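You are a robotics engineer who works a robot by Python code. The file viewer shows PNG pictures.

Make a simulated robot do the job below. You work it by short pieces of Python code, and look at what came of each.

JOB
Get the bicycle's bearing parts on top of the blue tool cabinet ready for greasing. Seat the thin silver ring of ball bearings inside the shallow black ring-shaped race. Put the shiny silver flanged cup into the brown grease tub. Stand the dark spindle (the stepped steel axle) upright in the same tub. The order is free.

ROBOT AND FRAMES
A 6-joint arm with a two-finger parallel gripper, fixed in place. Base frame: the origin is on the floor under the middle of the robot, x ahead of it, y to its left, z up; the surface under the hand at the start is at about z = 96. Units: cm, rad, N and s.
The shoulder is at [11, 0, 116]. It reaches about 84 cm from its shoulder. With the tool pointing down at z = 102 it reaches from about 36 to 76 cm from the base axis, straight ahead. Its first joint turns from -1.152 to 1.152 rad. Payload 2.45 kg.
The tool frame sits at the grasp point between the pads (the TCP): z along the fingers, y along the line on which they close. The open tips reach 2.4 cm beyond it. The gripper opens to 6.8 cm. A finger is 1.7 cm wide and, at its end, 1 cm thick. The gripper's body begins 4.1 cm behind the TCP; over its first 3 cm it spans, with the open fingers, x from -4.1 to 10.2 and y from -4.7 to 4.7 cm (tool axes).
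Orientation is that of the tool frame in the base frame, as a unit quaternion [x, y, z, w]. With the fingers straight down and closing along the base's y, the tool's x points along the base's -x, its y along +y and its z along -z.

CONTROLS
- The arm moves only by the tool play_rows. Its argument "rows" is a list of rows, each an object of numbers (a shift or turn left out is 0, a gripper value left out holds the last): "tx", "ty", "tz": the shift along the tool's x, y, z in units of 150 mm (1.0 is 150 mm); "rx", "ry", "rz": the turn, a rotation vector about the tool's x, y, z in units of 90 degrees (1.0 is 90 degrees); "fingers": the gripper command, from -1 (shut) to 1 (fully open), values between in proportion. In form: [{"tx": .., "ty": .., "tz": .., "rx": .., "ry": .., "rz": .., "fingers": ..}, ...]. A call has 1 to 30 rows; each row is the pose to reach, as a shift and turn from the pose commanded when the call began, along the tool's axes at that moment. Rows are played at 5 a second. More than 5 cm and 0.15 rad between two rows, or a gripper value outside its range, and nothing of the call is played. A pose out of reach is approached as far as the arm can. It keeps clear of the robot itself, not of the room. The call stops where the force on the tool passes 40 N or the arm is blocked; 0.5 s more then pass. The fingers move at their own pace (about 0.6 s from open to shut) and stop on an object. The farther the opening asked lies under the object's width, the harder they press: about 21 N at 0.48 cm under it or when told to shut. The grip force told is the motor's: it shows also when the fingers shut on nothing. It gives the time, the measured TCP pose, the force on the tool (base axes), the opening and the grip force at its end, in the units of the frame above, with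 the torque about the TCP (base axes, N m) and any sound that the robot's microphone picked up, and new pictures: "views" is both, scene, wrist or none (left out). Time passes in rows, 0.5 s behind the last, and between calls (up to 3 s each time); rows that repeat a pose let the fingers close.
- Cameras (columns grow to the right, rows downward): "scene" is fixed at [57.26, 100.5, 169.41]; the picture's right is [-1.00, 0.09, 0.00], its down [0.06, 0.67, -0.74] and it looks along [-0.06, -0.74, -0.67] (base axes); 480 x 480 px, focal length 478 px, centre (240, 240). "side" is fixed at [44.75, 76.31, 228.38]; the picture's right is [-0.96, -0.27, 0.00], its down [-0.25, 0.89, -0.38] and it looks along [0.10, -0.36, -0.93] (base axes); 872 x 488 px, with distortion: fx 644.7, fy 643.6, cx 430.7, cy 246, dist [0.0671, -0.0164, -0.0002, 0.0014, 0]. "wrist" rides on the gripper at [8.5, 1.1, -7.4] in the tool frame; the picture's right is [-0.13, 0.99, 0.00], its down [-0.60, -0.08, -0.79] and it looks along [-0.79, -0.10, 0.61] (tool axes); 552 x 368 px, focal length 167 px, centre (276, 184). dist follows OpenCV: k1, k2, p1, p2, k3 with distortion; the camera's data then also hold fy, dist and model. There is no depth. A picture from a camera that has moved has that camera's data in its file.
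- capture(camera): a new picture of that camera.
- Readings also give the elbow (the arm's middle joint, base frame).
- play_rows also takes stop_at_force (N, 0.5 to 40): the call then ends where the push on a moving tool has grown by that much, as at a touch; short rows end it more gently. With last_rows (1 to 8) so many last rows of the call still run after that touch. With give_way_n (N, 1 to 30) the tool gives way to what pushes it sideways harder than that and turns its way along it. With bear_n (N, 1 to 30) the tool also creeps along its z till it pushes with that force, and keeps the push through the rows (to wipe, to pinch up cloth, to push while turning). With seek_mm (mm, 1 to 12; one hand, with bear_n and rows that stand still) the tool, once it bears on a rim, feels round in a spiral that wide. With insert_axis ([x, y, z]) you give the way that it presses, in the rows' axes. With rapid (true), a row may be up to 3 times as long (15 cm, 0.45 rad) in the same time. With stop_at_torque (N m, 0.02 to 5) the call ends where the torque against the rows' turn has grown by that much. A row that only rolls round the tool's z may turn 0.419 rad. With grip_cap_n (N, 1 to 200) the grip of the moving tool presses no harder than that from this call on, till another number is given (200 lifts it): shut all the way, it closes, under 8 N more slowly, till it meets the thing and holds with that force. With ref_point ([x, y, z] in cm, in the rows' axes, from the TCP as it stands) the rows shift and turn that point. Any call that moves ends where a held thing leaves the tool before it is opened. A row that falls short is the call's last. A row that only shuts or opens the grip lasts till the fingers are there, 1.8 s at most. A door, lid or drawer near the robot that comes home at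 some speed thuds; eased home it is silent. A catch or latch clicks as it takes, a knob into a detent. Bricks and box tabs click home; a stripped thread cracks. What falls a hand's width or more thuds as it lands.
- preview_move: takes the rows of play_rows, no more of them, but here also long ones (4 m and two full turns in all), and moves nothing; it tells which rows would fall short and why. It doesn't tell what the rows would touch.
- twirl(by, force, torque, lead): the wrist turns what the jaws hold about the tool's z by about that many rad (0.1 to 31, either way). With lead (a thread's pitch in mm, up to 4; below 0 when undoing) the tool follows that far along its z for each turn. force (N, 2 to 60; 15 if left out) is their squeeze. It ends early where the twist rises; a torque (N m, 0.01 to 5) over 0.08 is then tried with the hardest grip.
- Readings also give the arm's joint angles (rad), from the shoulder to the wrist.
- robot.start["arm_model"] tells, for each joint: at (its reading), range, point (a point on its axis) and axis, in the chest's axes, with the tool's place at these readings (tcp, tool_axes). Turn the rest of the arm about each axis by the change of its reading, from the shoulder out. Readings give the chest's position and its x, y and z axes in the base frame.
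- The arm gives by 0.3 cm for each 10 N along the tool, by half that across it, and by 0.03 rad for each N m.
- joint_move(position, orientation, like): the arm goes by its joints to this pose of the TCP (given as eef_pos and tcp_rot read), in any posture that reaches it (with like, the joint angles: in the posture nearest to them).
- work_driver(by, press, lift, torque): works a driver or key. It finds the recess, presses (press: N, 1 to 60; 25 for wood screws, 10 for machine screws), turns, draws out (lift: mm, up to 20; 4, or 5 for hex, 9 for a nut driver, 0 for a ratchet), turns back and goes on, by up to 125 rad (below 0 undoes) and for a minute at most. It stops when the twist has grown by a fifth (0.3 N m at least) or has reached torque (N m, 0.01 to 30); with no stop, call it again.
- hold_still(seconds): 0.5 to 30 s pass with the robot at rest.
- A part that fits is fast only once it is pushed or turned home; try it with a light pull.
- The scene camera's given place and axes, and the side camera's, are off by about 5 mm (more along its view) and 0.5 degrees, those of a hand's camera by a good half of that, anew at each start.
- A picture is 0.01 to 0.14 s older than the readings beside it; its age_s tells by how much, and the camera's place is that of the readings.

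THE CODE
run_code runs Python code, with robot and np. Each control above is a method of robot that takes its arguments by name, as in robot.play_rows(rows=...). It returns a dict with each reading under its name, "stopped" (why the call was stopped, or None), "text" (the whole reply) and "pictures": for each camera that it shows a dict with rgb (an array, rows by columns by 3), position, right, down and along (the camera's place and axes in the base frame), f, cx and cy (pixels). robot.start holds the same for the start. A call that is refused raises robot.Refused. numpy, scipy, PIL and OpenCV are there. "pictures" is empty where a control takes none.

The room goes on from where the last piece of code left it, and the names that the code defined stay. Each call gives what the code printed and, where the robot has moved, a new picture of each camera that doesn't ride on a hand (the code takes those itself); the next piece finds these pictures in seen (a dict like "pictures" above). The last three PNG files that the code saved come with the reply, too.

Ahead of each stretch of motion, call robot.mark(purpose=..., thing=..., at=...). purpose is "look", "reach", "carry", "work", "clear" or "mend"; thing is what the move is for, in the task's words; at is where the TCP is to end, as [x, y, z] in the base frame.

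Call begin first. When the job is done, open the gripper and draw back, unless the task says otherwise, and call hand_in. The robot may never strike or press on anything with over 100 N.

Request:
begin()

```text
The code runs in /workdir/runs/start0.
time_s: 0.0
eef_pos: [30.25, 38.07, 129.43]
tcp_rot: [0.0, 1.0, 0.0, 0.0]
force: [0.3, 1.0, -0.7]
torque: [0.0, -0.01, 0.05]
gripper_width: 6.81
grip_force: 0.0
joint angles: [-1.103, 0.169, 0.0, 1.473, 0.002, 1.497, 1.103]
elbow: [14.93, 7.35, 146.63]
chest position: [11.05, -0.07, 115.91]
chest axes: [[1.0, 0.0, 0.0], [0.0, 1.0, 0.0], [0.0, 0.0, 1.0]]
at 0 s; pictures: scene, side
```

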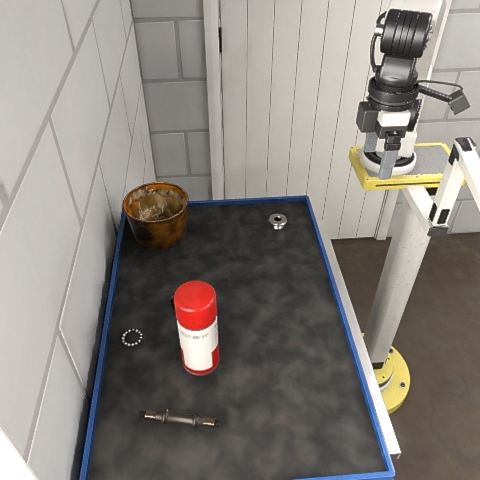

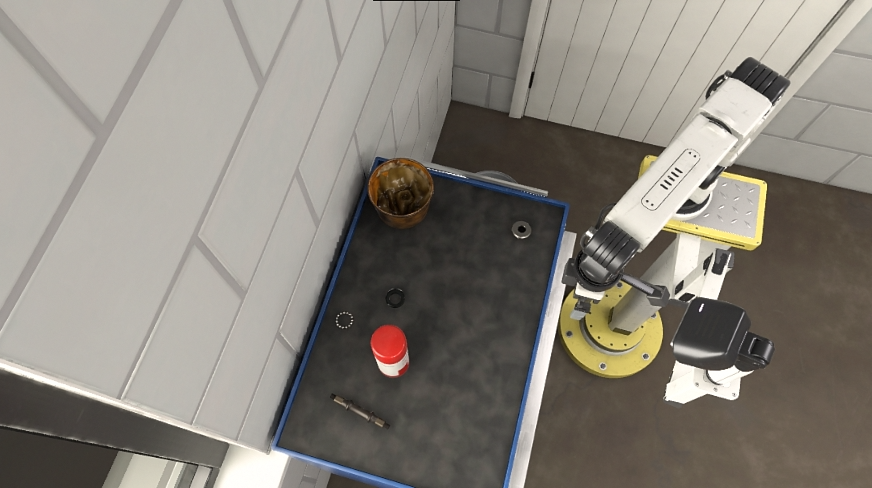

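```python
import numpy as np, cv2
from PIL import Image
print(robot.start.keys())
print(robot.start['arm_model'])
print(robot.start['text'])
P={}
for c in ['scene','side','wrist']:
    r=robot.capture(camera=c)
    P[c]=r['pictures'][c]
    print({k:v for k,v in P[c].items() if k!='rgb'})
def crop(p,x0,y0,x1,y1,s,name):
    im=Image.fromarray(p['rgb']).crop((x0,y0,x1,y1)).resize(((x1-x0)*s,(y1-y0)*s),Image.BICUBIC); im.save(name)
crop(P['scene'],80,160,380,480,3,'a.png')
crop(P['side'],270,140,590,480,3,'b.png')
crop(P['wrist'],0,0,552,368,2,'c.png')
```

```text
dict_keys(['stopped', 'text', 'time_s', 'eef_pos', 'tcp_rot', 'force', 'torque', 'gripper_width', 'grip_force', 'joint angles', 'elbow', 'chest position', 'chest axes', 'pictures', 'arm_model'])
{'at': [-1.1034, 0.1686, 0.0, 1.47341, 0.00087, 1.49819, 1.1027], 'range': [[-1.11701, 1.11701], [-0.31416, 2.70526], [0.0, 0.0], [0.03491, 2.56563], [-2.86234, 2.86234], [-2.00713, 2.00713], [-3.00197, 3.00197]], 'point': [[0.0, 0.0, -11.8], [0.0, 0.0, 0.0], [0.72, 1.42, 9.37], [3.67, 7.27, 30.75], [8.69, 17.23, 32.83], [19.18, 38.01, 31.17], [19.18, 38.02, 24.57]], 'axis': [[0.0, 0.0, -1.0], [-0.8927, 0.4506, 0.0], [0.0, 0.0, 0.0], [-0.8927, 0.4506, 0.0], [0.4494, 0.8905, -0.071], [-0.8927, 0.4506, 0.0009], [-0.0002, 0.0017, -1.0]], 'slides': [False, False, False, False, False, False, False], 'tcp': [19.18, 38.04, 13.47], 'tool_axes': [[-1.0, -0.0007, 0.0002], [-0.0007, 1.0, 0.0017], [-0.0002, 0.0017, -1.0]]}
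time_s: 0.0
eef_pos: [30.25, 38.07, 129.43]
tcp_rot: [0.0, 1.0, 0.0, 0.0]
force: [0.3, 1.0, -0.7]
torque: [0.0, -0.01, 0.05]
gripper_width: 6.81
grip_force: 0.0
joint angles: [-1.103, 0.169, 0.0, 1.473, 0.002, 1.497, 1.103]
elbow: [14.93, 7.35, 146.63]
chest position: [11.05, -0.07, 115.91]
chest axes: [[1.0, 0.0, 0.0], [0.0, 1.0, 0.0], [0.0, 0.0, 1.0]]
{'position': array([ 57.26, 100.5 , 169.41]), 'right': array([-0.9963,  0.0854,  0.    ]), 'down': array([ 0.0576,  0.6712, -0.7391]), 'along': array([-0.0631, -0.7364, -0.6736]), 'f': 477.5, 'cx': 240.0, 'cy': 240.0, 'age_s': 0.103}
{'position': array([ 44.75,  76.31, 228.38]), 'right': array([-0.9618, -0.2736,  0.    ]), 'down': array([-0.2536,  0.8916, -0.3751]), 'along': array([ 0.1026, -0.3608, -0.927 ]), 'f': 644.7, 'cx': 430.7, 'cy': 246.0, 'fy': 643.6, 'dist': array([ 0.0671, -0.0164, -0.0002,  0.0014,  0.    ]), 'model': 'radial', 'age_s': 0.099}
{'position': array([ 21.74,  39.2 , 136.83]), 'right': array([0.1278, 0.9918, 0.0018]), 'down': array([ 0.6049, -0.0793,  0.7924]), 'along': array([ 0.786 , -0.1001, -0.61  ]), 'f': 167.4, 'cx': 276.0, 'cy': 184.0, 'age_s': 0.121}
at 0 s; pictures: a.png, b.png, c.png
```

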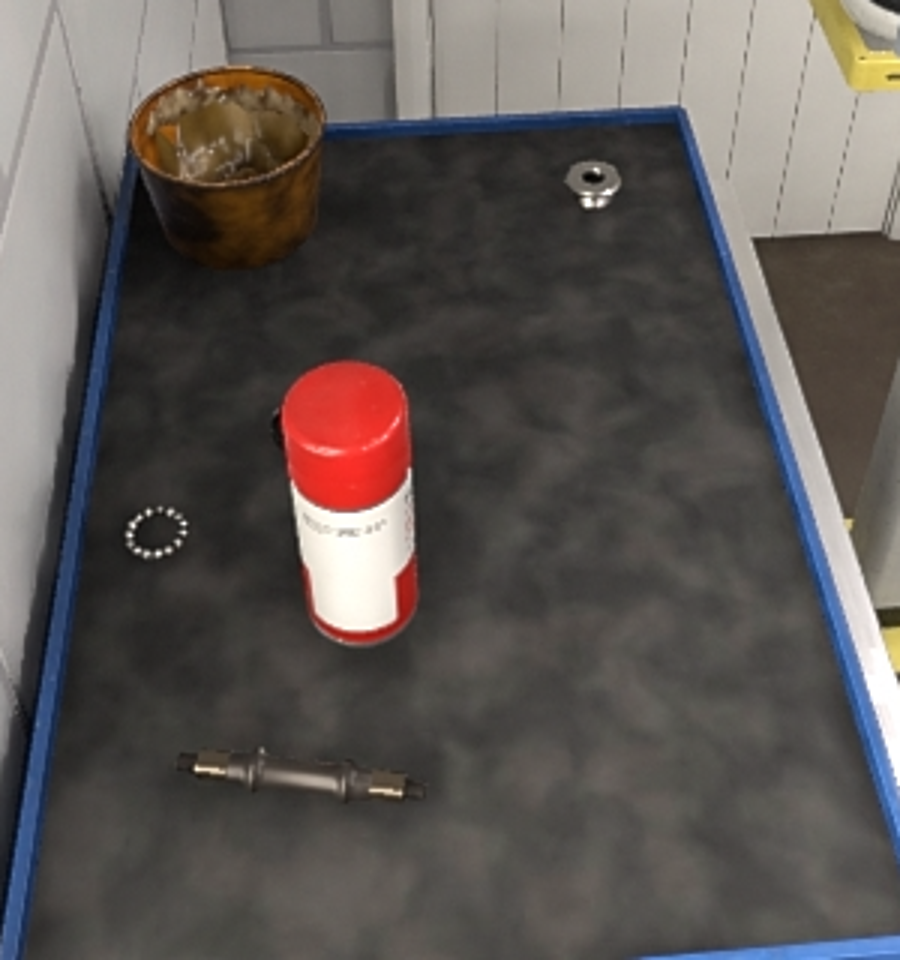

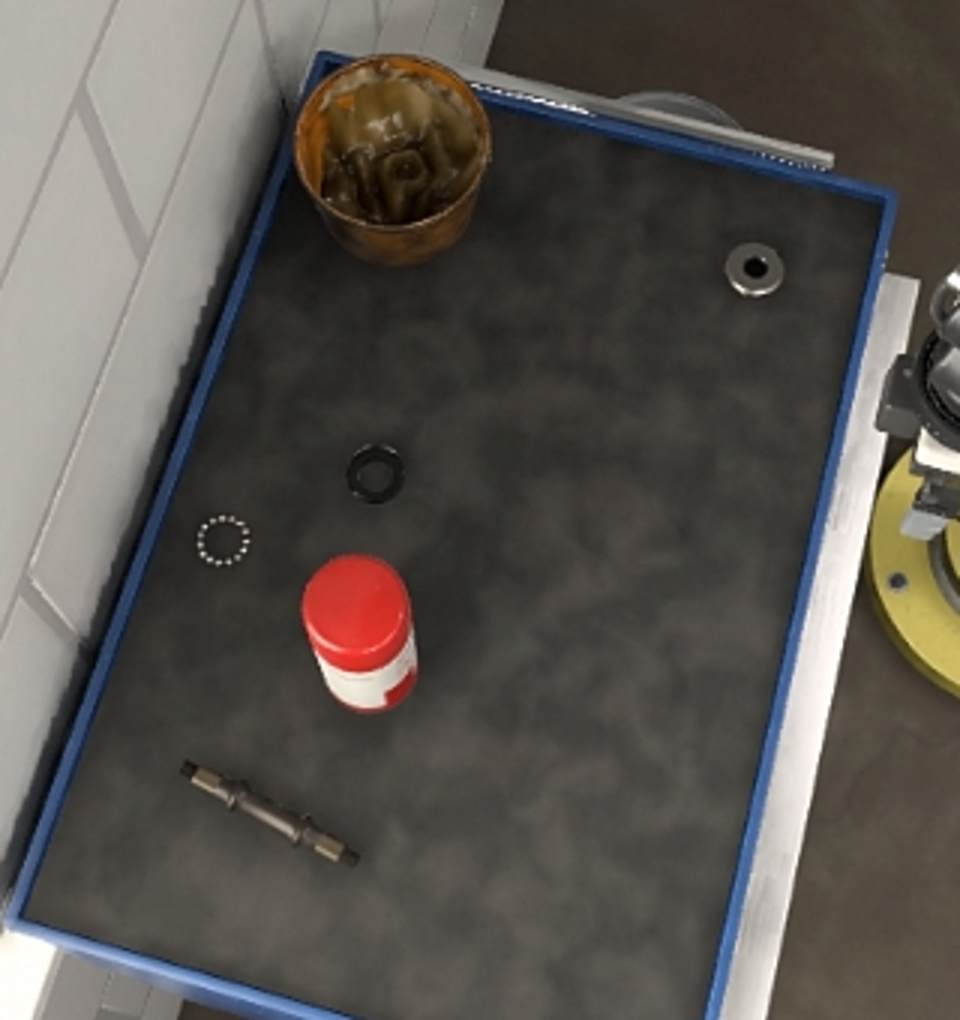

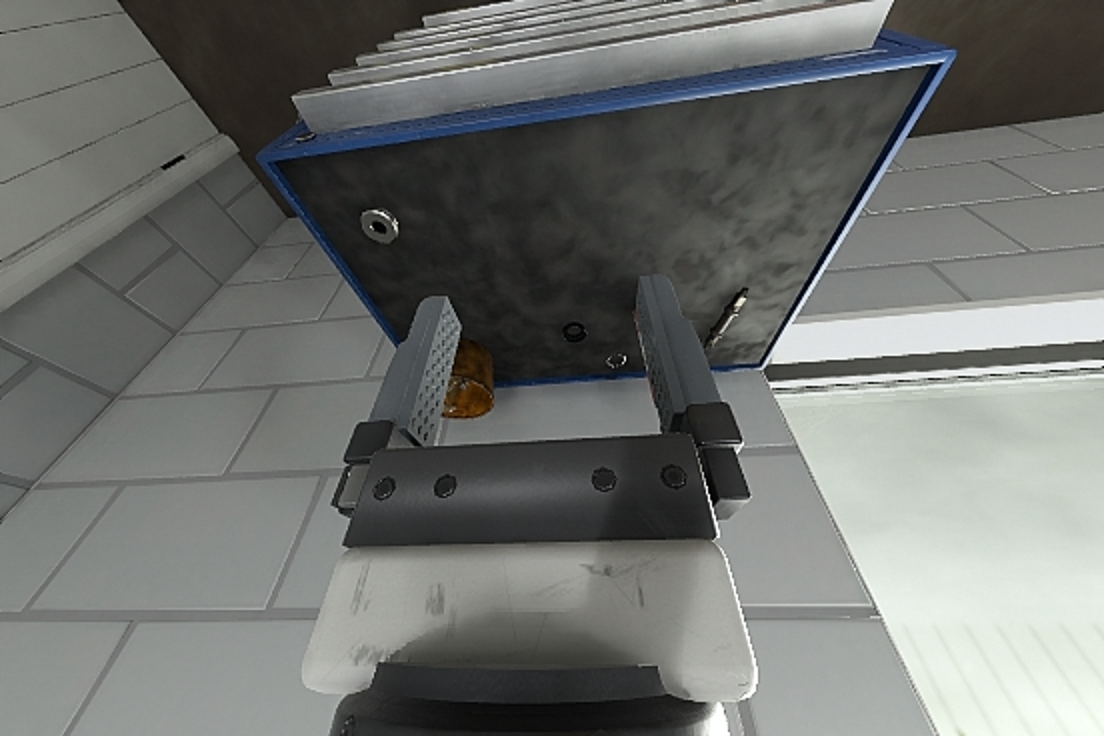

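```python
from scipy.spatial.transform import Rotation as Rot
def ray(p,u,v):
    if 'dist' in p:
        K=np.array([[p['f'],0,p['cx']],[0,p['fy'],p['cy']],[0,0,1]])
        x,y=cv2.undistortPoints(np.array([[[u,v]]],float),K,np.array(p['dist']))[0,0]
    else:
        x=(u-p['cx'])/p['f'];y=(v-p['cy'])/p['f']
    d=p['right']*x+p['down']*y+p['along']
    return np.array(p['position'],float),d/np.linalg.norm(d)
def onz(p,u,v,z):
    o,d=ray(p,u,v);return o+d*(z-o[2])/d[2]
def tri(obs):
    A=np.zeros((3,3));b=np.zeros(3)
    rs=[ray(*o) for o in obs]
    for o,d in rs:
        M=np.eye(3)-np.outer(d,d);A+=M;b+=M@o
    X=np.linalg.solve(A,b)
    return X,[round(float(np.linalg.norm(np.cross(X-o,d))),2) for o,d in rs]
def proj(p,X):
    X=np.atleast_2d(X)-p['position']
    x=X@p['right']/(X@p['along']);y=X@p['down']/(X@p['along'])
    if 'dist' in p:
        k1,k2,p1,p2,k3=p['dist'];r2=x*x+y*y;k=1+k1*r2+k2*r2**2+k3*r2**3
        x,y=x*k+2*p1*x*y+p2*(r2+2*x*x),y*k+p1*(r2+2*y*y)+2*p2*x*y
    return np.c_[x*p['f']+p['cx'],y*p.get('fy',p['f'])+p['cy']]
from PIL import ImageDraw
def tiles(items,name,S=440,cols=3,gam=1.0):
    rows=(len(items)+cols-1)//cols
    W=Image.new('RGB',(S*min(cols,len(items)),S*rows))
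    for i,(p,u,v,h) in enumerate(items):
        u=int(round(u));v=int(round(v))
        a=(255*(p['rgb']/255.)**gam).astype(np.uint8)
        im=Image.fromarray(a).crop((u-h,v-h,u+h,v+h)).resize((S,S),Image.BICUBIC)
        d=ImageDraw.Draw(im);d.text((2,2),f"x0={u-h} y0={v-h} s={S/2/h:.2f}",fill=(0,255,0))
        W.paste(im,((i%cols)*S,(i//cols)*S))
    W.save(name)
tiles([(P['scene'],278,221,20),(P['side'],521,230,20),(P['wrist'],190,113,20),(P['scene'],132,337,20),(P['side'],344,320,20),(P['side'],395,298,20)],'a.png',gam=.7)
tiles([(P['scene'],180,419,55),(P['side'],360,411,40),(P['scene'],156,215,44),(P['side'],401,193,44)],'b.png',S=660,cols=2,gam=.7)
```

```text
at 0 s; pictures: a.png, b.png
```

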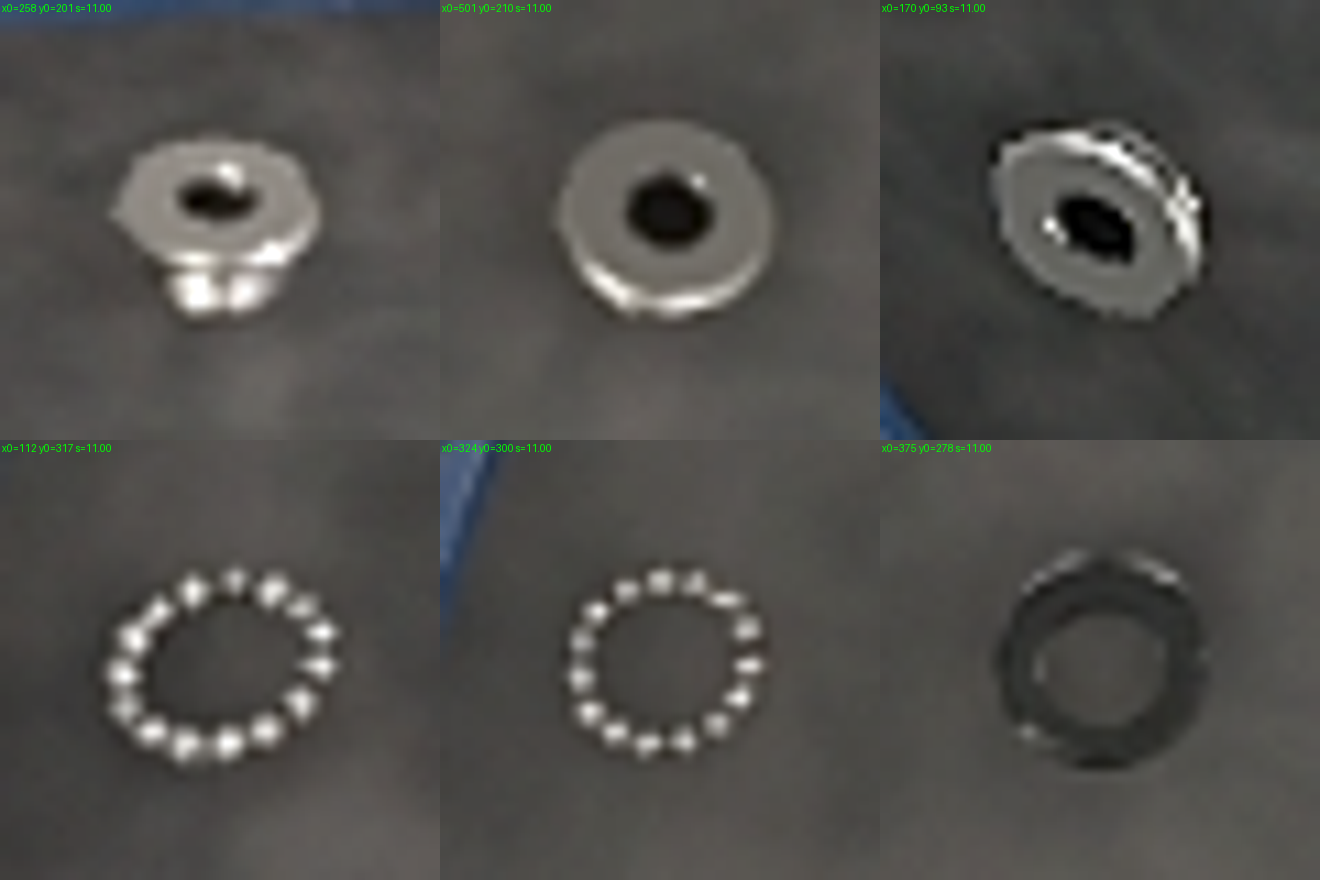

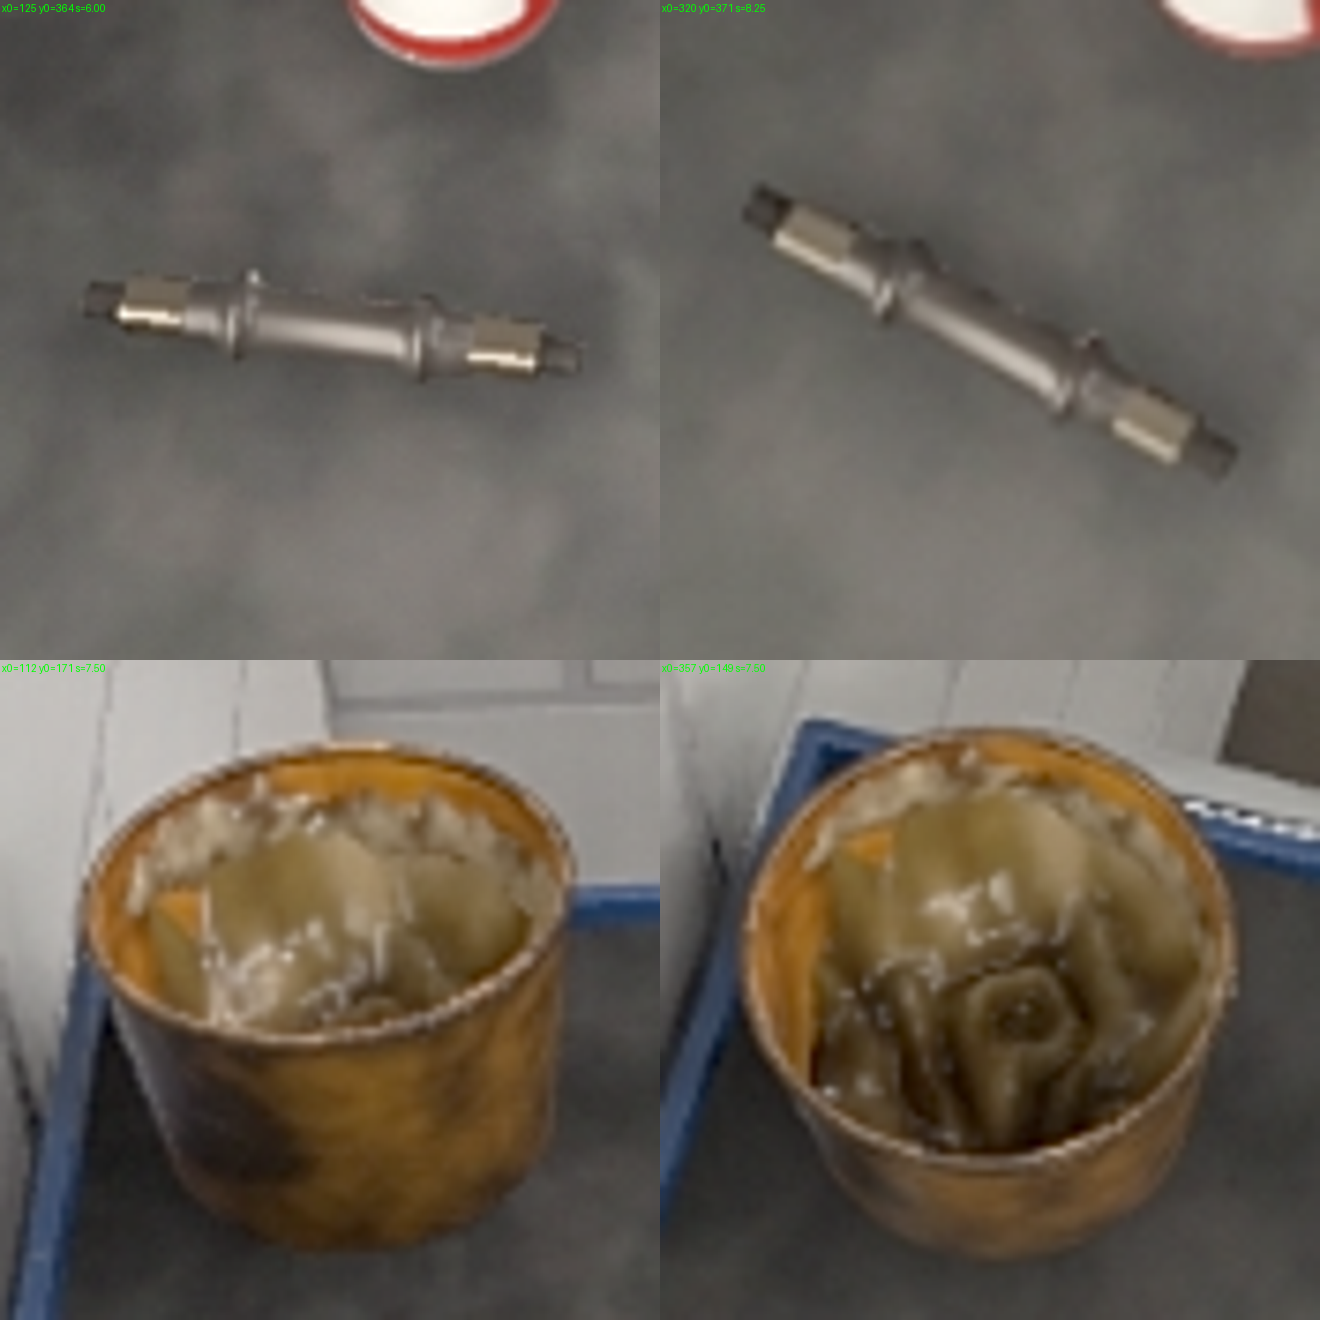

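```python
sc,si,wr=P['scene'],P['side'],P['wrist']
def T(name,*obs):
    X,e=tri(obs);print(name,X.round(2),e);return X
T('cup top',(sc,258+217/11,201+196/11),(si,501+228/11,210+208/11))
T('cup top3',(sc,258+217/11,201+196/11),(si,501+228/11,210+208/11),(wr,170+212/11,93+230/11))
T('ring',(sc,112+221/11,317+222/11),(si,324+224/11,300+222/11))
T('ring3',(sc,112+221/11,317+222/11),(si,324+224/11,300+222/11),(wr,616/2,360.5/2))
T('race',(si,375+222/11,278+222/11),(wr,574/2,332/2))
T('sp end far',(sc,125+85/6,364+298/6),(si,320+(750-660)/8.25,371+200/8.25))
T('sp end near',(sc,125+583/6,364+358/6),(si,320+(1232-660)/8.25,371+464/8.25))
T('can top',(sc,80+346/3,160+406/3),(si,270+356/3,140+603/3))
T('corner',(sc,80+682/3,160+108/3),(si,270+896/3,140+192/3),(wr,258/2,157/2))
T('corner2',(sc,394,474),(wr,955/2,52/2))
for n,(u,v) in dict(c1=(270+319/3,140+53/3),c2=(270+8/3,140+922/3)).items(): print(n,onz(si,u,v,97.5))
from scipy.optimize import least_squares
def fitcircle(obs,x0):
    def res(q):
        r=[]
        for p,u,v in obs:
            X=onz(p,u,v,q[2]); r.append(np.hypot(X[0]-q[0],X[1]-q[1])-q[3])
        return r
    s=least_squares(res,x0);return s.x.round(2),np.round(s.fun,2)
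obs=[(sc,112+x/7.5,171+(y-660)/7.5) for x,y in [(85,915),(130,830),(240,765),(360,742),(480,768),(560,835),(575,885),(520,965),(400,1025),(270,1043),(160,1015)]]
obs+=[(si,357+(x-660)/7.5,149+(y-660)/7.5) for x,y in [(745,950),(790,830),(890,750),(1000,728),(1120,765),(1205,850),(1235,950),(1190,1075),(1100,1143),(1000,1165),(880,1138),(790,1060)]]
print('rim',fitcircle(obs,[70,0,105,6]))
print('pocket',tri([(sc,112+372/7.5,171+(1020-660)/7.5),(si,357+(1022-660)/7.5,149+(1012-660)/7.5)]))
for z in [97,98,99,100,101,102]: print(onz(si,357+(1022-660)/7.5,149+(1012-660)/7.5,z))
```

```text
cup top [41.14 16.28 98.31] [0.11, 0.11]
cup top3 [41.03 15.64 97.82] [0.1, 0.4, 0.41]
ring [72.26 46.36 97.31] [0.2, 0.2]
ring3 [72.57 45.61 96.43] [0.1, 0.63, 0.64]
race [63.47 38.18 96.77] [0.54, 0.54]
sp end far [69.78 61.77 97.83] [0.25, 0.25]
sp end near [56.77 64.4  97.46] [0.22, 0.22]
can top [ 59.82  51.58 113.65] [0.14, 0.14]
corner [32.24  6.71 97.21] [0.1, 0.25, 0.29]
corner2 [32.47 73.8  96.81] [0.19, 0.19]
c1 [77.39055782  7.56189982 97.5       ]
c2 [77.09138448 74.06542395 97.5       ]
rim (array([ 68.17,  17.39, 106.16,   6.89]), array([ 0.22,  0.03,  0.05,  0.2 , -0.12, -0.19, -0.02, -0.2 , -0.14,
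        0.18,  0.23, -0.06, -0.18, -0.06,  0.03, -0.07, -0.04,  0.15,
        0.22,  0.18,  0.07, -0.14, -0.31]))
pocket (array([ 67.70920764,  16.49421306, 100.33647274]), [0.1, 0.1])
[68.20025137 14.94854051 97.        ]
[68.02175958 15.41559379 98.        ]
[67.84326779 15.88264707 99.        ]
[ 67.664776    16.34970034 100.        ]
[ 67.48628421  16.81675362 101.        ]
[ 67.30779242  17.2838069  102.        ]
at 0 s; pictures: none, as the robot has not moved
```

```python
AM=robot.start['arm_model'];CH=np.array(robot.start['chest position'])
q0=np.array(AM['at']);RNG=np.array(AM['range']);JJ=[0,1,3,4,5,6]
TA=Rot.from_matrix(np.array(AM['tool_axes']).T).as_matrix()
def fk(q,pts=False):
    R=np.eye(3);t=np.zeros(3);out=[]
    for i in JJ:
        a=np.array(AM['axis'][i]);a=a/np.linalg.norm(a);p=np.array(AM['point'][i])
        out.append(R@p+t+CH)
        Ri=Rot.from_rotvec(a*(q[i]-q0[i])).as_matrix()
        t=t+R@(p-Ri@p);R=R@Ri
    if pts: return out
    return R@np.array(AM['tcp'])+t+CH,R@TA
def ik(p,R,qi):
    def full(x):
        q=np.zeros(7);q[JJ]=x;return q
    def res(x):
        pp,RR=fk(full(x));return np.r_[pp-p,20*Rot.from_matrix(RR@R.T).as_rotvec()]
    x0=np.clip(np.array(qi)[JJ],RNG[JJ,0]+1e-3,RNG[JJ,1]-1e-3)
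    s=least_squares(res,x0,bounds=(RNG[JJ,0],RNG[JJ,1]))
    return full(s.x),np.linalg.norm(s.fun)
def ori(az,tilt,roll=0):
    # tool z leans by tilt from straight down toward azimuth az; roll 0: camera under/behind, 180: camera on top
    R0=np.diag([-1.,1,-1])
    return (Rot.from_euler('z',az,degrees=True)*Rot.from_euler('y',-tilt,degrees=True)).as_matrix()@R0@Rot.from_euler('z',roll,degrees=True).as_matrix()
np.set_printoptions(precision=3,suppress=True)
for e in [0.035,0.1,0.2,0.3,0.4,0.5]:
    q=q0.copy();q[3]=e;print(e,np.linalg.norm(fk(q,True)[4]-CH))
tiles([(wr,308,180,14),(wr,287,166,14),(wr,364,158,24),(sc,385,150,40),(si,590,295,40),(si,640,290,50)],'a.png',gam=.7)
tiles([(sc,415,110,70),(si,401,193,24)],'b.png',S=660,gam=.6)
```

```text
0.035 66.08489252558644
0.1 66.1989824156197
0.2 66.23817726441752
0.3 66.11207111991372
0.4 65.82098067468246
0.5 65.36563699320173
at 0 s; pictures: a.png, b.png
```

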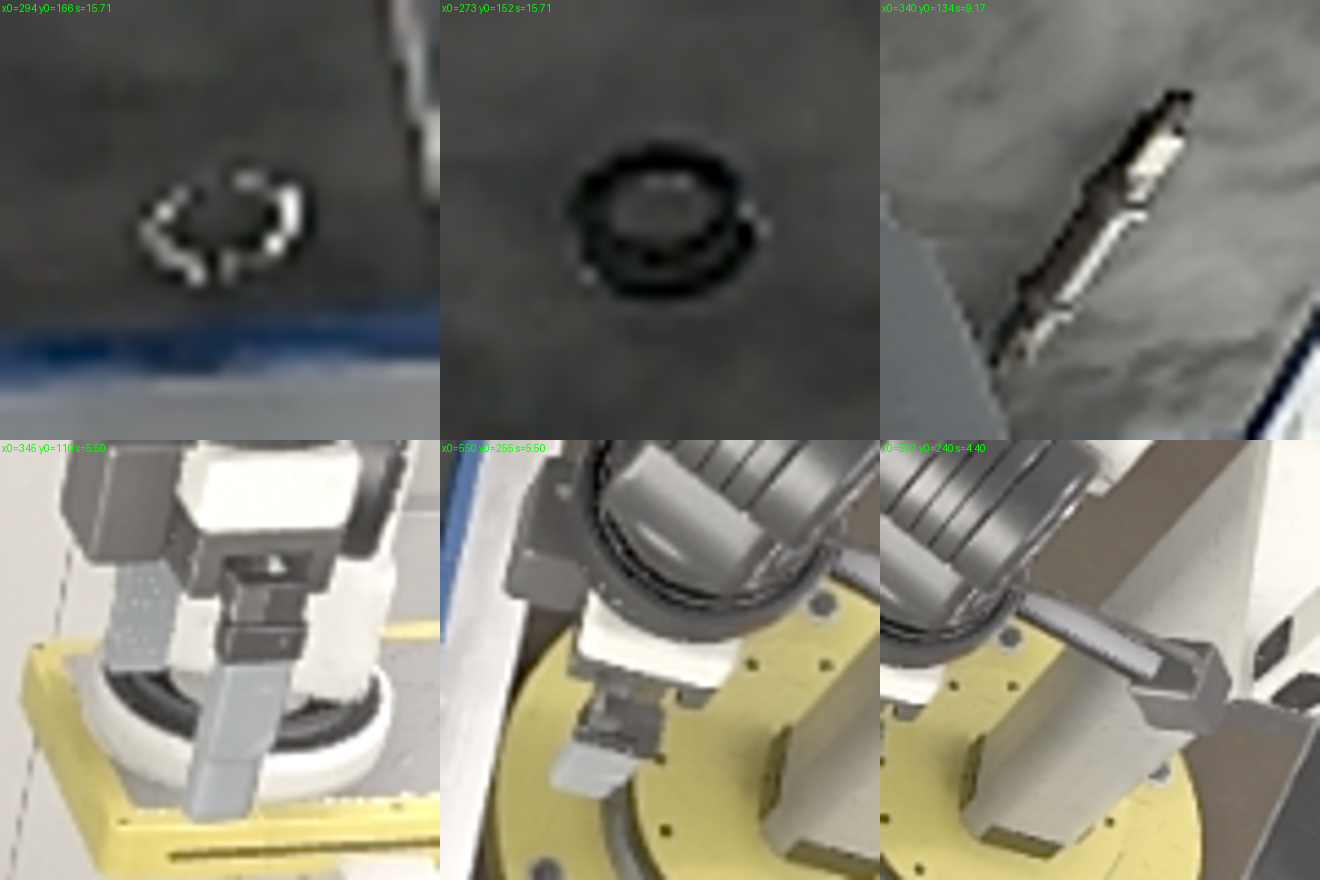

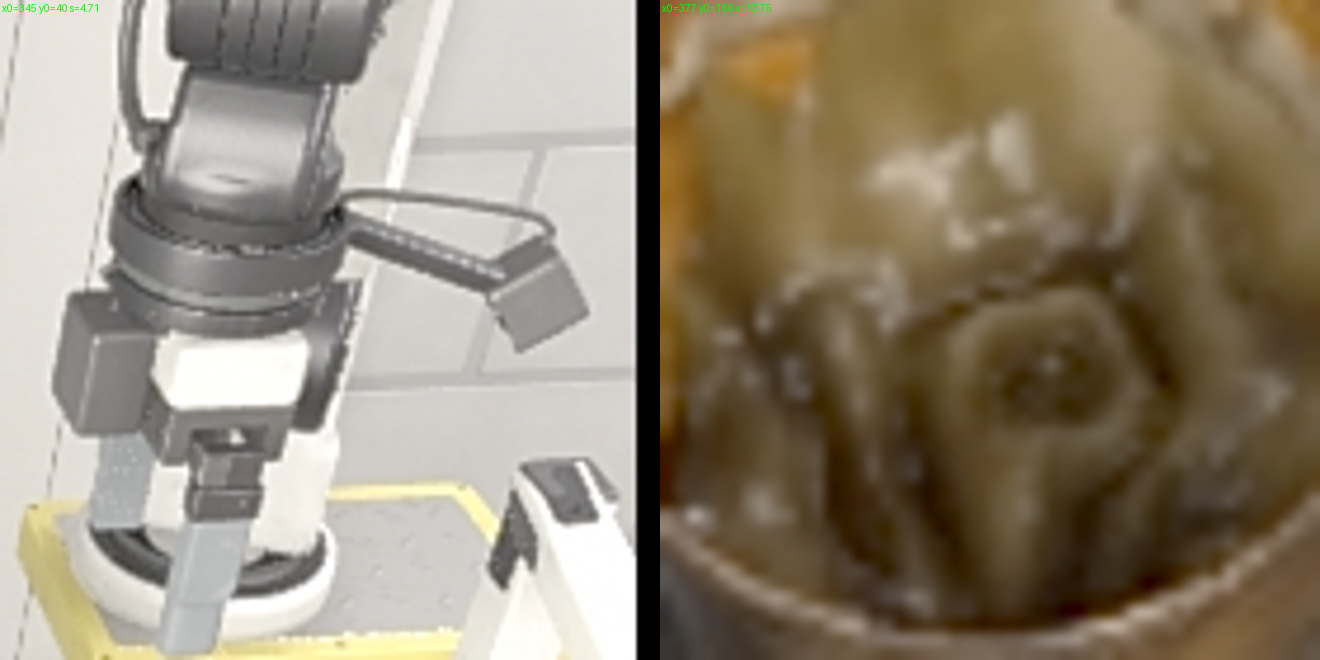

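```python
from scipy.spatial.transform import Slerp, RotationSpline
from scipy.interpolate import PchipInterpolator, CubicSpline
S={'p':np.array(robot.start['eef_pos'],float),'R':Rot.from_quat(robot.start['tcp_rot']).as_matrix(),'w':6.8,'q':np.array(robot.start['joint angles'])}
LOG=[]
def fcmd(w): return float(np.clip(w/6.8*2-1,-1,1))
def torows(poses):
    rows=[]
    for p,R,w in poses:
        t=S['R'].T@(np.array(p)-S['p'])/15; r=Rot.from_matrix(S['R'].T@R).as_rotvec()/(np.pi/2)
        rows.append(dict(tx=float(t[0]),ty=float(t[1]),tz=float(t[2]),rx=float(r[0]),ry=float(r[1]),rz=float(r[2]),fingers=fcmd(w)))
    return rows
def path(wps,v=3.5,om=0.13,nmin=3):
    ps=[S['p']];Rs=[S['R']];ws=[S['w']]
    for p,R,w in wps:
        ps.append(np.array(p,float));Rs.append(Rs[-1] if R is None else R);ws.append(ws[-1] if w is None else w)
    d=[max(np.linalg.norm(ps[i+1]-ps[i])/v,Rot.from_matrix(Rs[i].T@Rs[i+1]).magnitude()/om,1e-3) for i in range(len(wps))]
    t=np.r_[0,np.cumsum(d)]
    fp=PchipInterpolator(t,np.array(ps));fr=Slerp(t,Rot.from_matrix(np.array(Rs)))
    n=max(nmin,int(np.ceil(t[-1]))+2)
    while True:
        wv=np.minimum(np.minimum(np.arange(1,n+1),np.arange(n,0,-1))/3,1);s=np.minimum(np.cumsum(wv)/wv.sum()*t[-1],t[-1])
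        out=[(fp(x),fr(x).as_matrix(),float(np.interp(x,t,ws))) for x in s]
        pp=np.array([S['p']]+[o[0] for o in out])
        if np.linalg.norm(np.diff(pp,axis=0),axis=1).max()<4.8: return out
        n+=1
def play(poses,views='wrist',**kw):
    for i in range(0,len(poses),30):
        ch=poses[i:i+30];last=i+30>=len(poses)
        r=robot.play_rows(rows=torows(ch),**({'views':views} if last and views else {}),**kw)
        S['q']=np.array(r['joint angles']);S['r']=r
        S['mp']=np.array(r['eef_pos']);S['mR']=Rot.from_quat(r['tcp_rot']).as_matrix()
        if r['stopped']:
            S['p']=S['mp'].copy();S['R']=S['mR'].copy();S['w']=ch[-1][2];break
        S['p'],S['R'],S['w']=np.array(ch[-1][0]),ch[-1][1],ch[-1][2]
    LOG.append(r)
    print('stopped',r['stopped'],'| t',r['time_s'],'pos',r['eef_pos'],'cmd',S['p'].round(2),'F',r['force'],'T',r['torque'],'w',r['gripper_width'],'g',r['grip_force'],'q',r['joint angles'],'roterr',round(Rot.from_matrix(S['mR'].T@S['R']).magnitude(),4))
    ex=[l for l in r['text'].split('\n') if l.split(':')[0] not in ('time_s','eef_pos','tcp_rot','force','torque','gripper_width','grip_force','joint angles','elbow','chest position','chest axes')]
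    if ex: print([e[:300] for e in ex])
    return r
def wsave(p,name='w.png',gam=.75,s=2):
    Image.fromarray((255*(p['rgb']/255.)**gam).astype(np.uint8)).resize((p['rgb'].shape[1]*s,p['rgb'].shape[0]*s),Image.BICUBIC).save(name)
robot.mark(purpose='reach',thing='silver flanged cup',at=[41.05,15.6,104])
r=play(path([([41.05,15.6,104],ori(0,0),6.2)]))
W1=r['pictures']['wrist'];wsave(W1)
```

```text
stopped None | t 3.0 pos [40.88, 15.74, 103.93] cmd [ 41.05  15.6  104.  ] F [0.0, -0.4, 0.4] T [0.0, 0.0, 0.01] w 6.19 g 0.0 q [-0.475, 0.222, 0.0, 2.231, 0.01, 0.691, 0.466] roterr 0.0049
["joints allow a turn about the tool's z of: [2.443, -3.491]"]
at 3 s; pictures: scene, side, w.png
```

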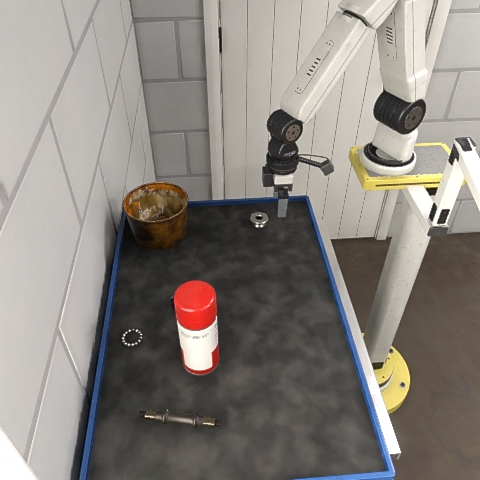

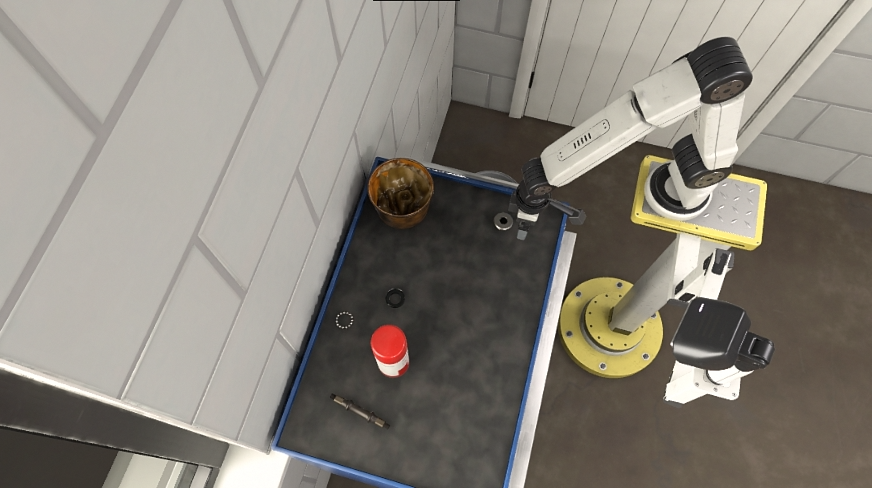

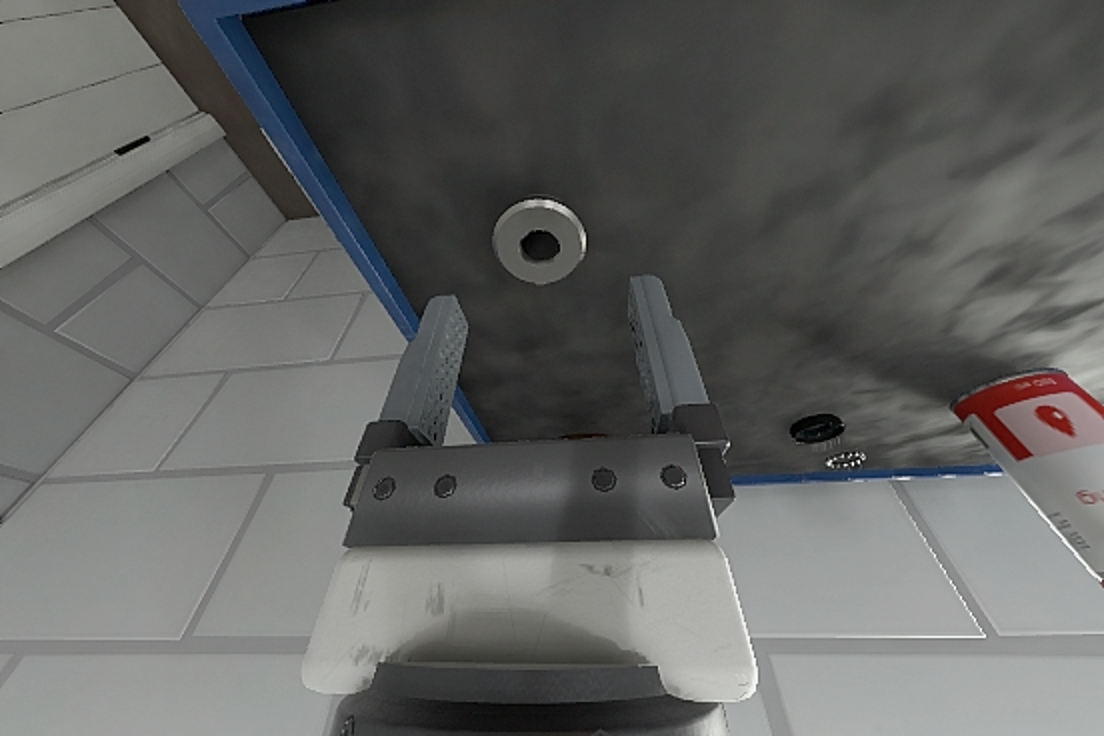

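```python
def cap():
    return {c:robot.capture(camera=c)['pictures'][c] for c in ['scene','side','wrist']}
P1=cap()
print({k:v for k,v in P1['wrist'].items() if k!='rgb'})
print(onz(W1,270,122.5,98))
tiles([(P1['scene'],259,219,20),(P1['side'],503,221,20),(P1['wrist'],270,121,40),(P1['scene'],283,203,20),(P1['side'],522,230,20),(P1['wrist'],415,222,27)],'a.png',gam=.7)
for c in ['scene','side']:
    d=np.abs(P1[c]['rgb'].astype(int)-P[c]['rgb']).sum(2).clip(0,255).astype(np.uint8);Image.fromarray(d).save(c+'_d.png')
```

```text
{'position': array([ 32.61,  16.59, 111.21]), 'right': array([0.128, 0.992, 0.003]), 'down': array([ 0.608, -0.081,  0.79 ]), 'along': array([ 0.784, -0.099, -0.613]), 'f': 167.4, 'cx': 276.0, 'cy': 184.0, 'age_s': 0.117}
[40.729 15.052 98.   ]
at 3 s; pictures: a.png, scene_d.png, side_d.png
```

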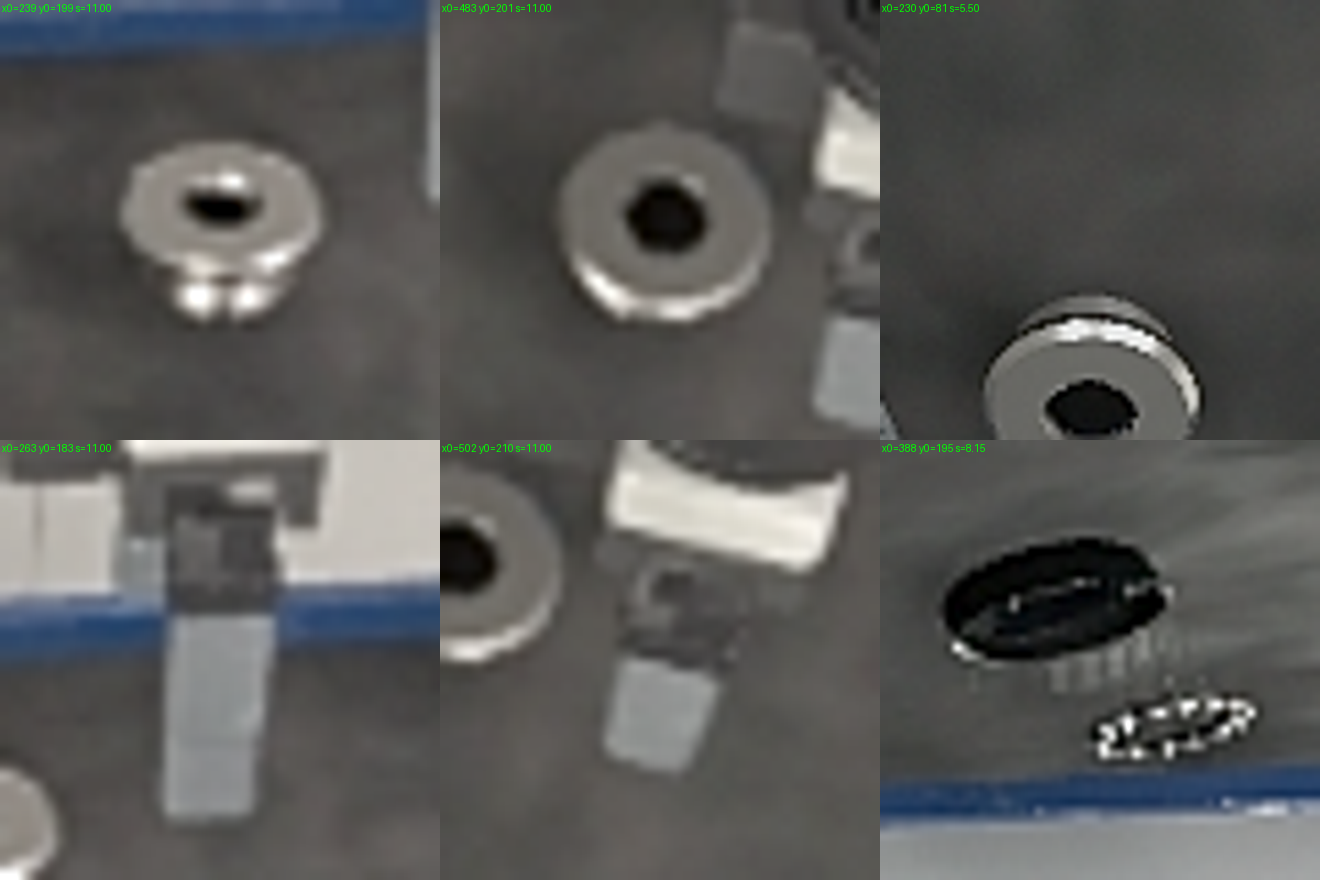

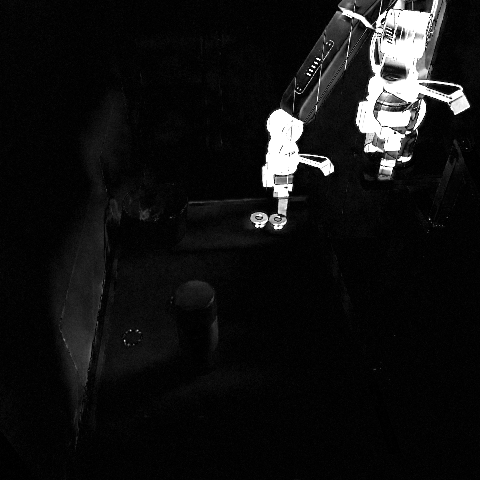

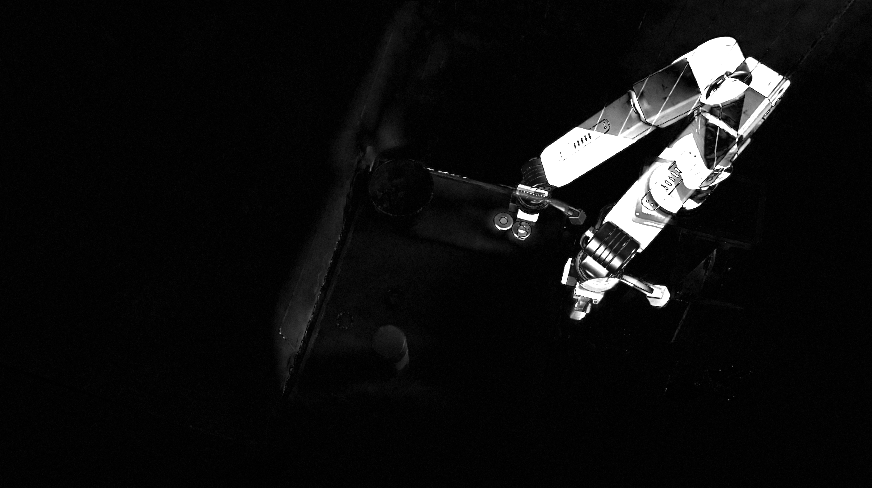

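```python
print(W1['position'],W1['along'])
r=robot.capture(camera='wrist');print(r['text']);W2=r['pictures']['wrist']
print(fk(S['q'])[0])
tiles([(W1,270,121,30),(W2,269,152,30),(W2,222,165,30),(W2,327,155,30),(W2,115,20,30),(P['wrist'],135,82,20)],'a.png',gam=.7)
```

```text
[ 32.62  16.57 111.19] [ 0.784 -0.098 -0.614]
taken
[ 41.014  15.471 103.81 ]
at 3 s; pictures: a.png
```

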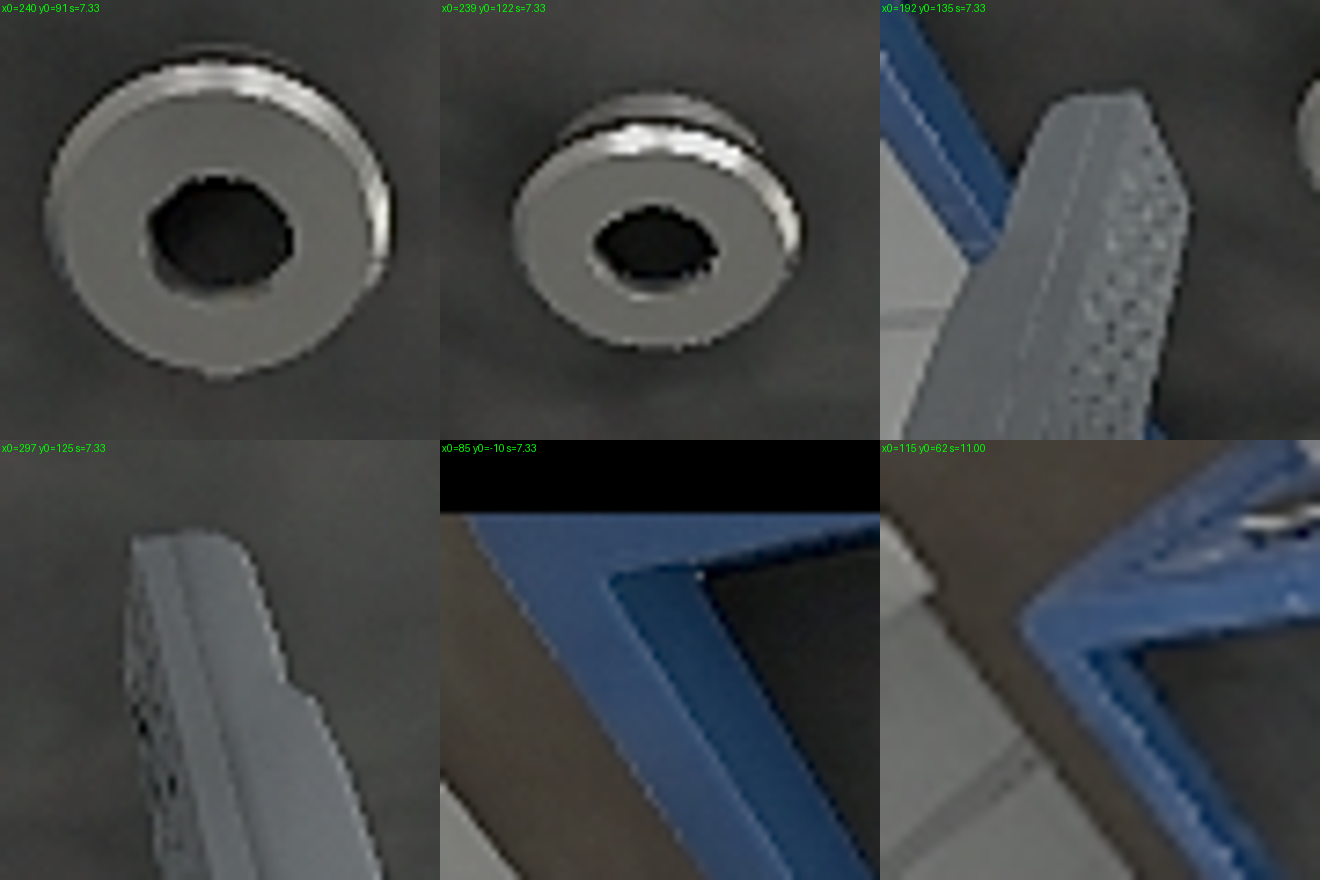

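```python
R00=np.diag([-1.,1,-1])
WT=dict(position=np.array([8.5,1.1,-7.4]),right=TA.T@wr['right'],down=TA.T@wr['down'],along=TA.T@wr['along'],f=167.4,cx=276.,cy=184.)
print(WT)
print(proj(WT,[[.85,-3.1,2.4],[-.85,-3.1,2.4],[.85,3.1,2.4],[-.85,3.1,2.4]]))
def camM(p): return Rot.from_matrix(np.c_[p['right'],p['down'],p['along']]).as_matrix()
def tcp_of(p):
    R=camM(p)@camM(WT).T;return p['position']-R@WT['position'],R
print(tcp_of(wr)[0],tcp_of(W2))
def kind(p): return 2 if p['f']<200 else (0 if p['f']<500 else 1)
def corr(p,E=None):
    E=EE if E is None else E
    e=E[kind(p)];M=camM(p);M2=M@Rot.from_rotvec(e[3:]).as_matrix()
    q=dict(p);q.update(position=p['position']+M@e[:3],right=M2[:,0],down=M2[:,1],along=M2[:,2]);return q
k=1/7.333
OBS={
'cup0':[(sc,258+217/11,201+196/11),(si,501+228/11,210+208/11),(wr,170+212/11,93+230/11),(W1,240+217*k,91+238*k)],
'cup1':[(sc,239+222/11,199+200/11),(si,483+225/11,201+210/11),(W2,239+215*k,122+252*k)],
'ring':[(sc,112+221/11,317+222/11),(si,324+224/11,300+222/11),(wr,294+222/15.71,166+226/15.71),(W2,388+293/8.15,195+288/8.15)],
'race':[(si,375+222/11,278+222/11),(wr,273+224/15.71,152+222/15.71),(W2,388+175/8.15,195+160/8.15)],
'spfar':[(sc,125+85/6,364+298/6),(si,320+90/8.25,371+200/8.25)],
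'spnear':[(sc,125+583/6,364+358/6),(si,320+572/8.25,371+464/8.25),(wr,340+302/9.17,134+96/9.17)],
'can':[(sc,80+346/3,160+406/3),(si,270+356/3,140+603/3)],
'matc':[(wr,115+265/11,62+213/11),(W2,85+263*k,-10+133*k)],
'rimc':[(wr,115+200/11,62+215/11),(W2,85+168*k,-10+137*k)],
'corner':[(sc,80+682/3,160+108/3),(si,270+896/3,140+192/3),(wr,115+142/11,62+187/11)],
}
tp,tR=tcp_of(W2)
KN=[(WT,227.6,147.5,[.85,-3.1,2.4],1.5),(WT,234.3,162.3,[-.85,-3.1,2.4],1.5),(WT,315.1,138.4,[.85,3.1,2.4],1.5),(WT,313.6,156,[-.85,3.1,2.4],2),
(sc,263+208/11,183+381/11,tp+tR@[0,4.0,2.4],.7),(si,502+203/11,210+327/11,tp+tR@[0,4.0,2.4],.7),
(sc,345+216/5.5,110+380/5.5,tcp_of(wr)[0]+R00@[0,4.3,2.4],1),(si,550+140/5.5,255+352/5.5,tcp_of(wr)[0]+R00@[0,4.3,2.4],1)]
def BA():
    global EE,X
    names=list(OBS);x0=np.r_[np.zeros(18),np.concatenate([tri(OBS[n])[0] for n in names])]
    sig=np.array([[.35,.35,.6,.006,.006,.006]]*2+[[.2,.2,.3,.004,.004,.004]])
    def res(x,det=False):
        E=x[:18].reshape(3,6);r=[(E/sig).ravel()];D={}
        for i,n in enumerate(names):
            rr=[(proj(corr(p,E),x[18+3*i:21+3*i])[0]-[u,v]) for p,u,v in OBS[n]];D[n]=np.linalg.norm(rr,axis=1).round(1);r+= [a/.5 for a in rr]
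        for j,(p,u,v,Xk,s) in enumerate(KN):
            a=proj(corr(p,E),np.array(Xk))[0]-[u,v];r.append(a/s);D[j]=a.round(1)
        return D if det else np.concatenate(r)
    s=least_squares(res,x0,x_scale='jac');EE=s.x[:18].reshape(3,6);X={n:s.x[18+3*i:21+3*i] for i,n in enumerate(names)}
    print(EE);D=res(s.x,True)
    for n in D: print(n,X.get(n,''),D[n])
BA()
```

```text
{'position': array([ 8.5,  1.1, -7.4]), 'right': array([-0.128,  0.992, -0.   ]), 'down': array([-0.605, -0.078, -0.793]), 'along': array([-0.786, -0.102,  0.61 ]), 'f': 167.4, 'cx': 276.0, 'cy': 184.0}
[[233.074 146.071]
 [239.905 162.27 ]
 [318.118 137.139]
 [316.615 155.027]]
[ 30.239  38.119 129.426] (array([ 41.081,  15.522, 103.773]), array([[-1.   , -0.001, -0.004],
       [-0.001,  1.   ,  0.004],
       [ 0.004,  0.004, -1.   ]]))
[[-0.137 -0.049  0.309 -0.001  0.     0.002]
 [-0.08  -0.09  -0.265  0.004  0.     0.007]
 [ 0.317 -0.024  0.204  0.006 -0.002 -0.002]]
cup0 [41.16  15.225 97.398] [0.1 0.2 0.2 0.2]
cup1 [45.381 14.339 97.188] [0.8 1.  0.9]
ring [72.803 45.299 96.025] [0.1 0.3 0.3 0.1]
race [63.749 37.919 96.336] [0.1 0.2 0.1]
spfar [70.305 61.018 96.735] [0.1 0.2]
spnear [57.134 63.883 96.872] [0.3 0.2 0.5]
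can [ 60.112  50.903 112.988] [0.2 0.2]
matc [32.972  7.717 96.891] [1.6 0.4]
rimc [32.898  6.666 96.55 ] [0.5 0.1]
corner [32.258  5.979 96.594] [0.3 0.3 0.6]
0  [ 0.9 -0.8]
1  [1.6 0.8]
2  [-0.4 -0.6]
3  [-0.1 -0.1]
4  [-0.1 -0.4]
5  [-0.3 -0.7]
6  [0.5 0.1]
7  [-0.4  0.1]
at 3 s; pictures: none, as the robot has not moved
```

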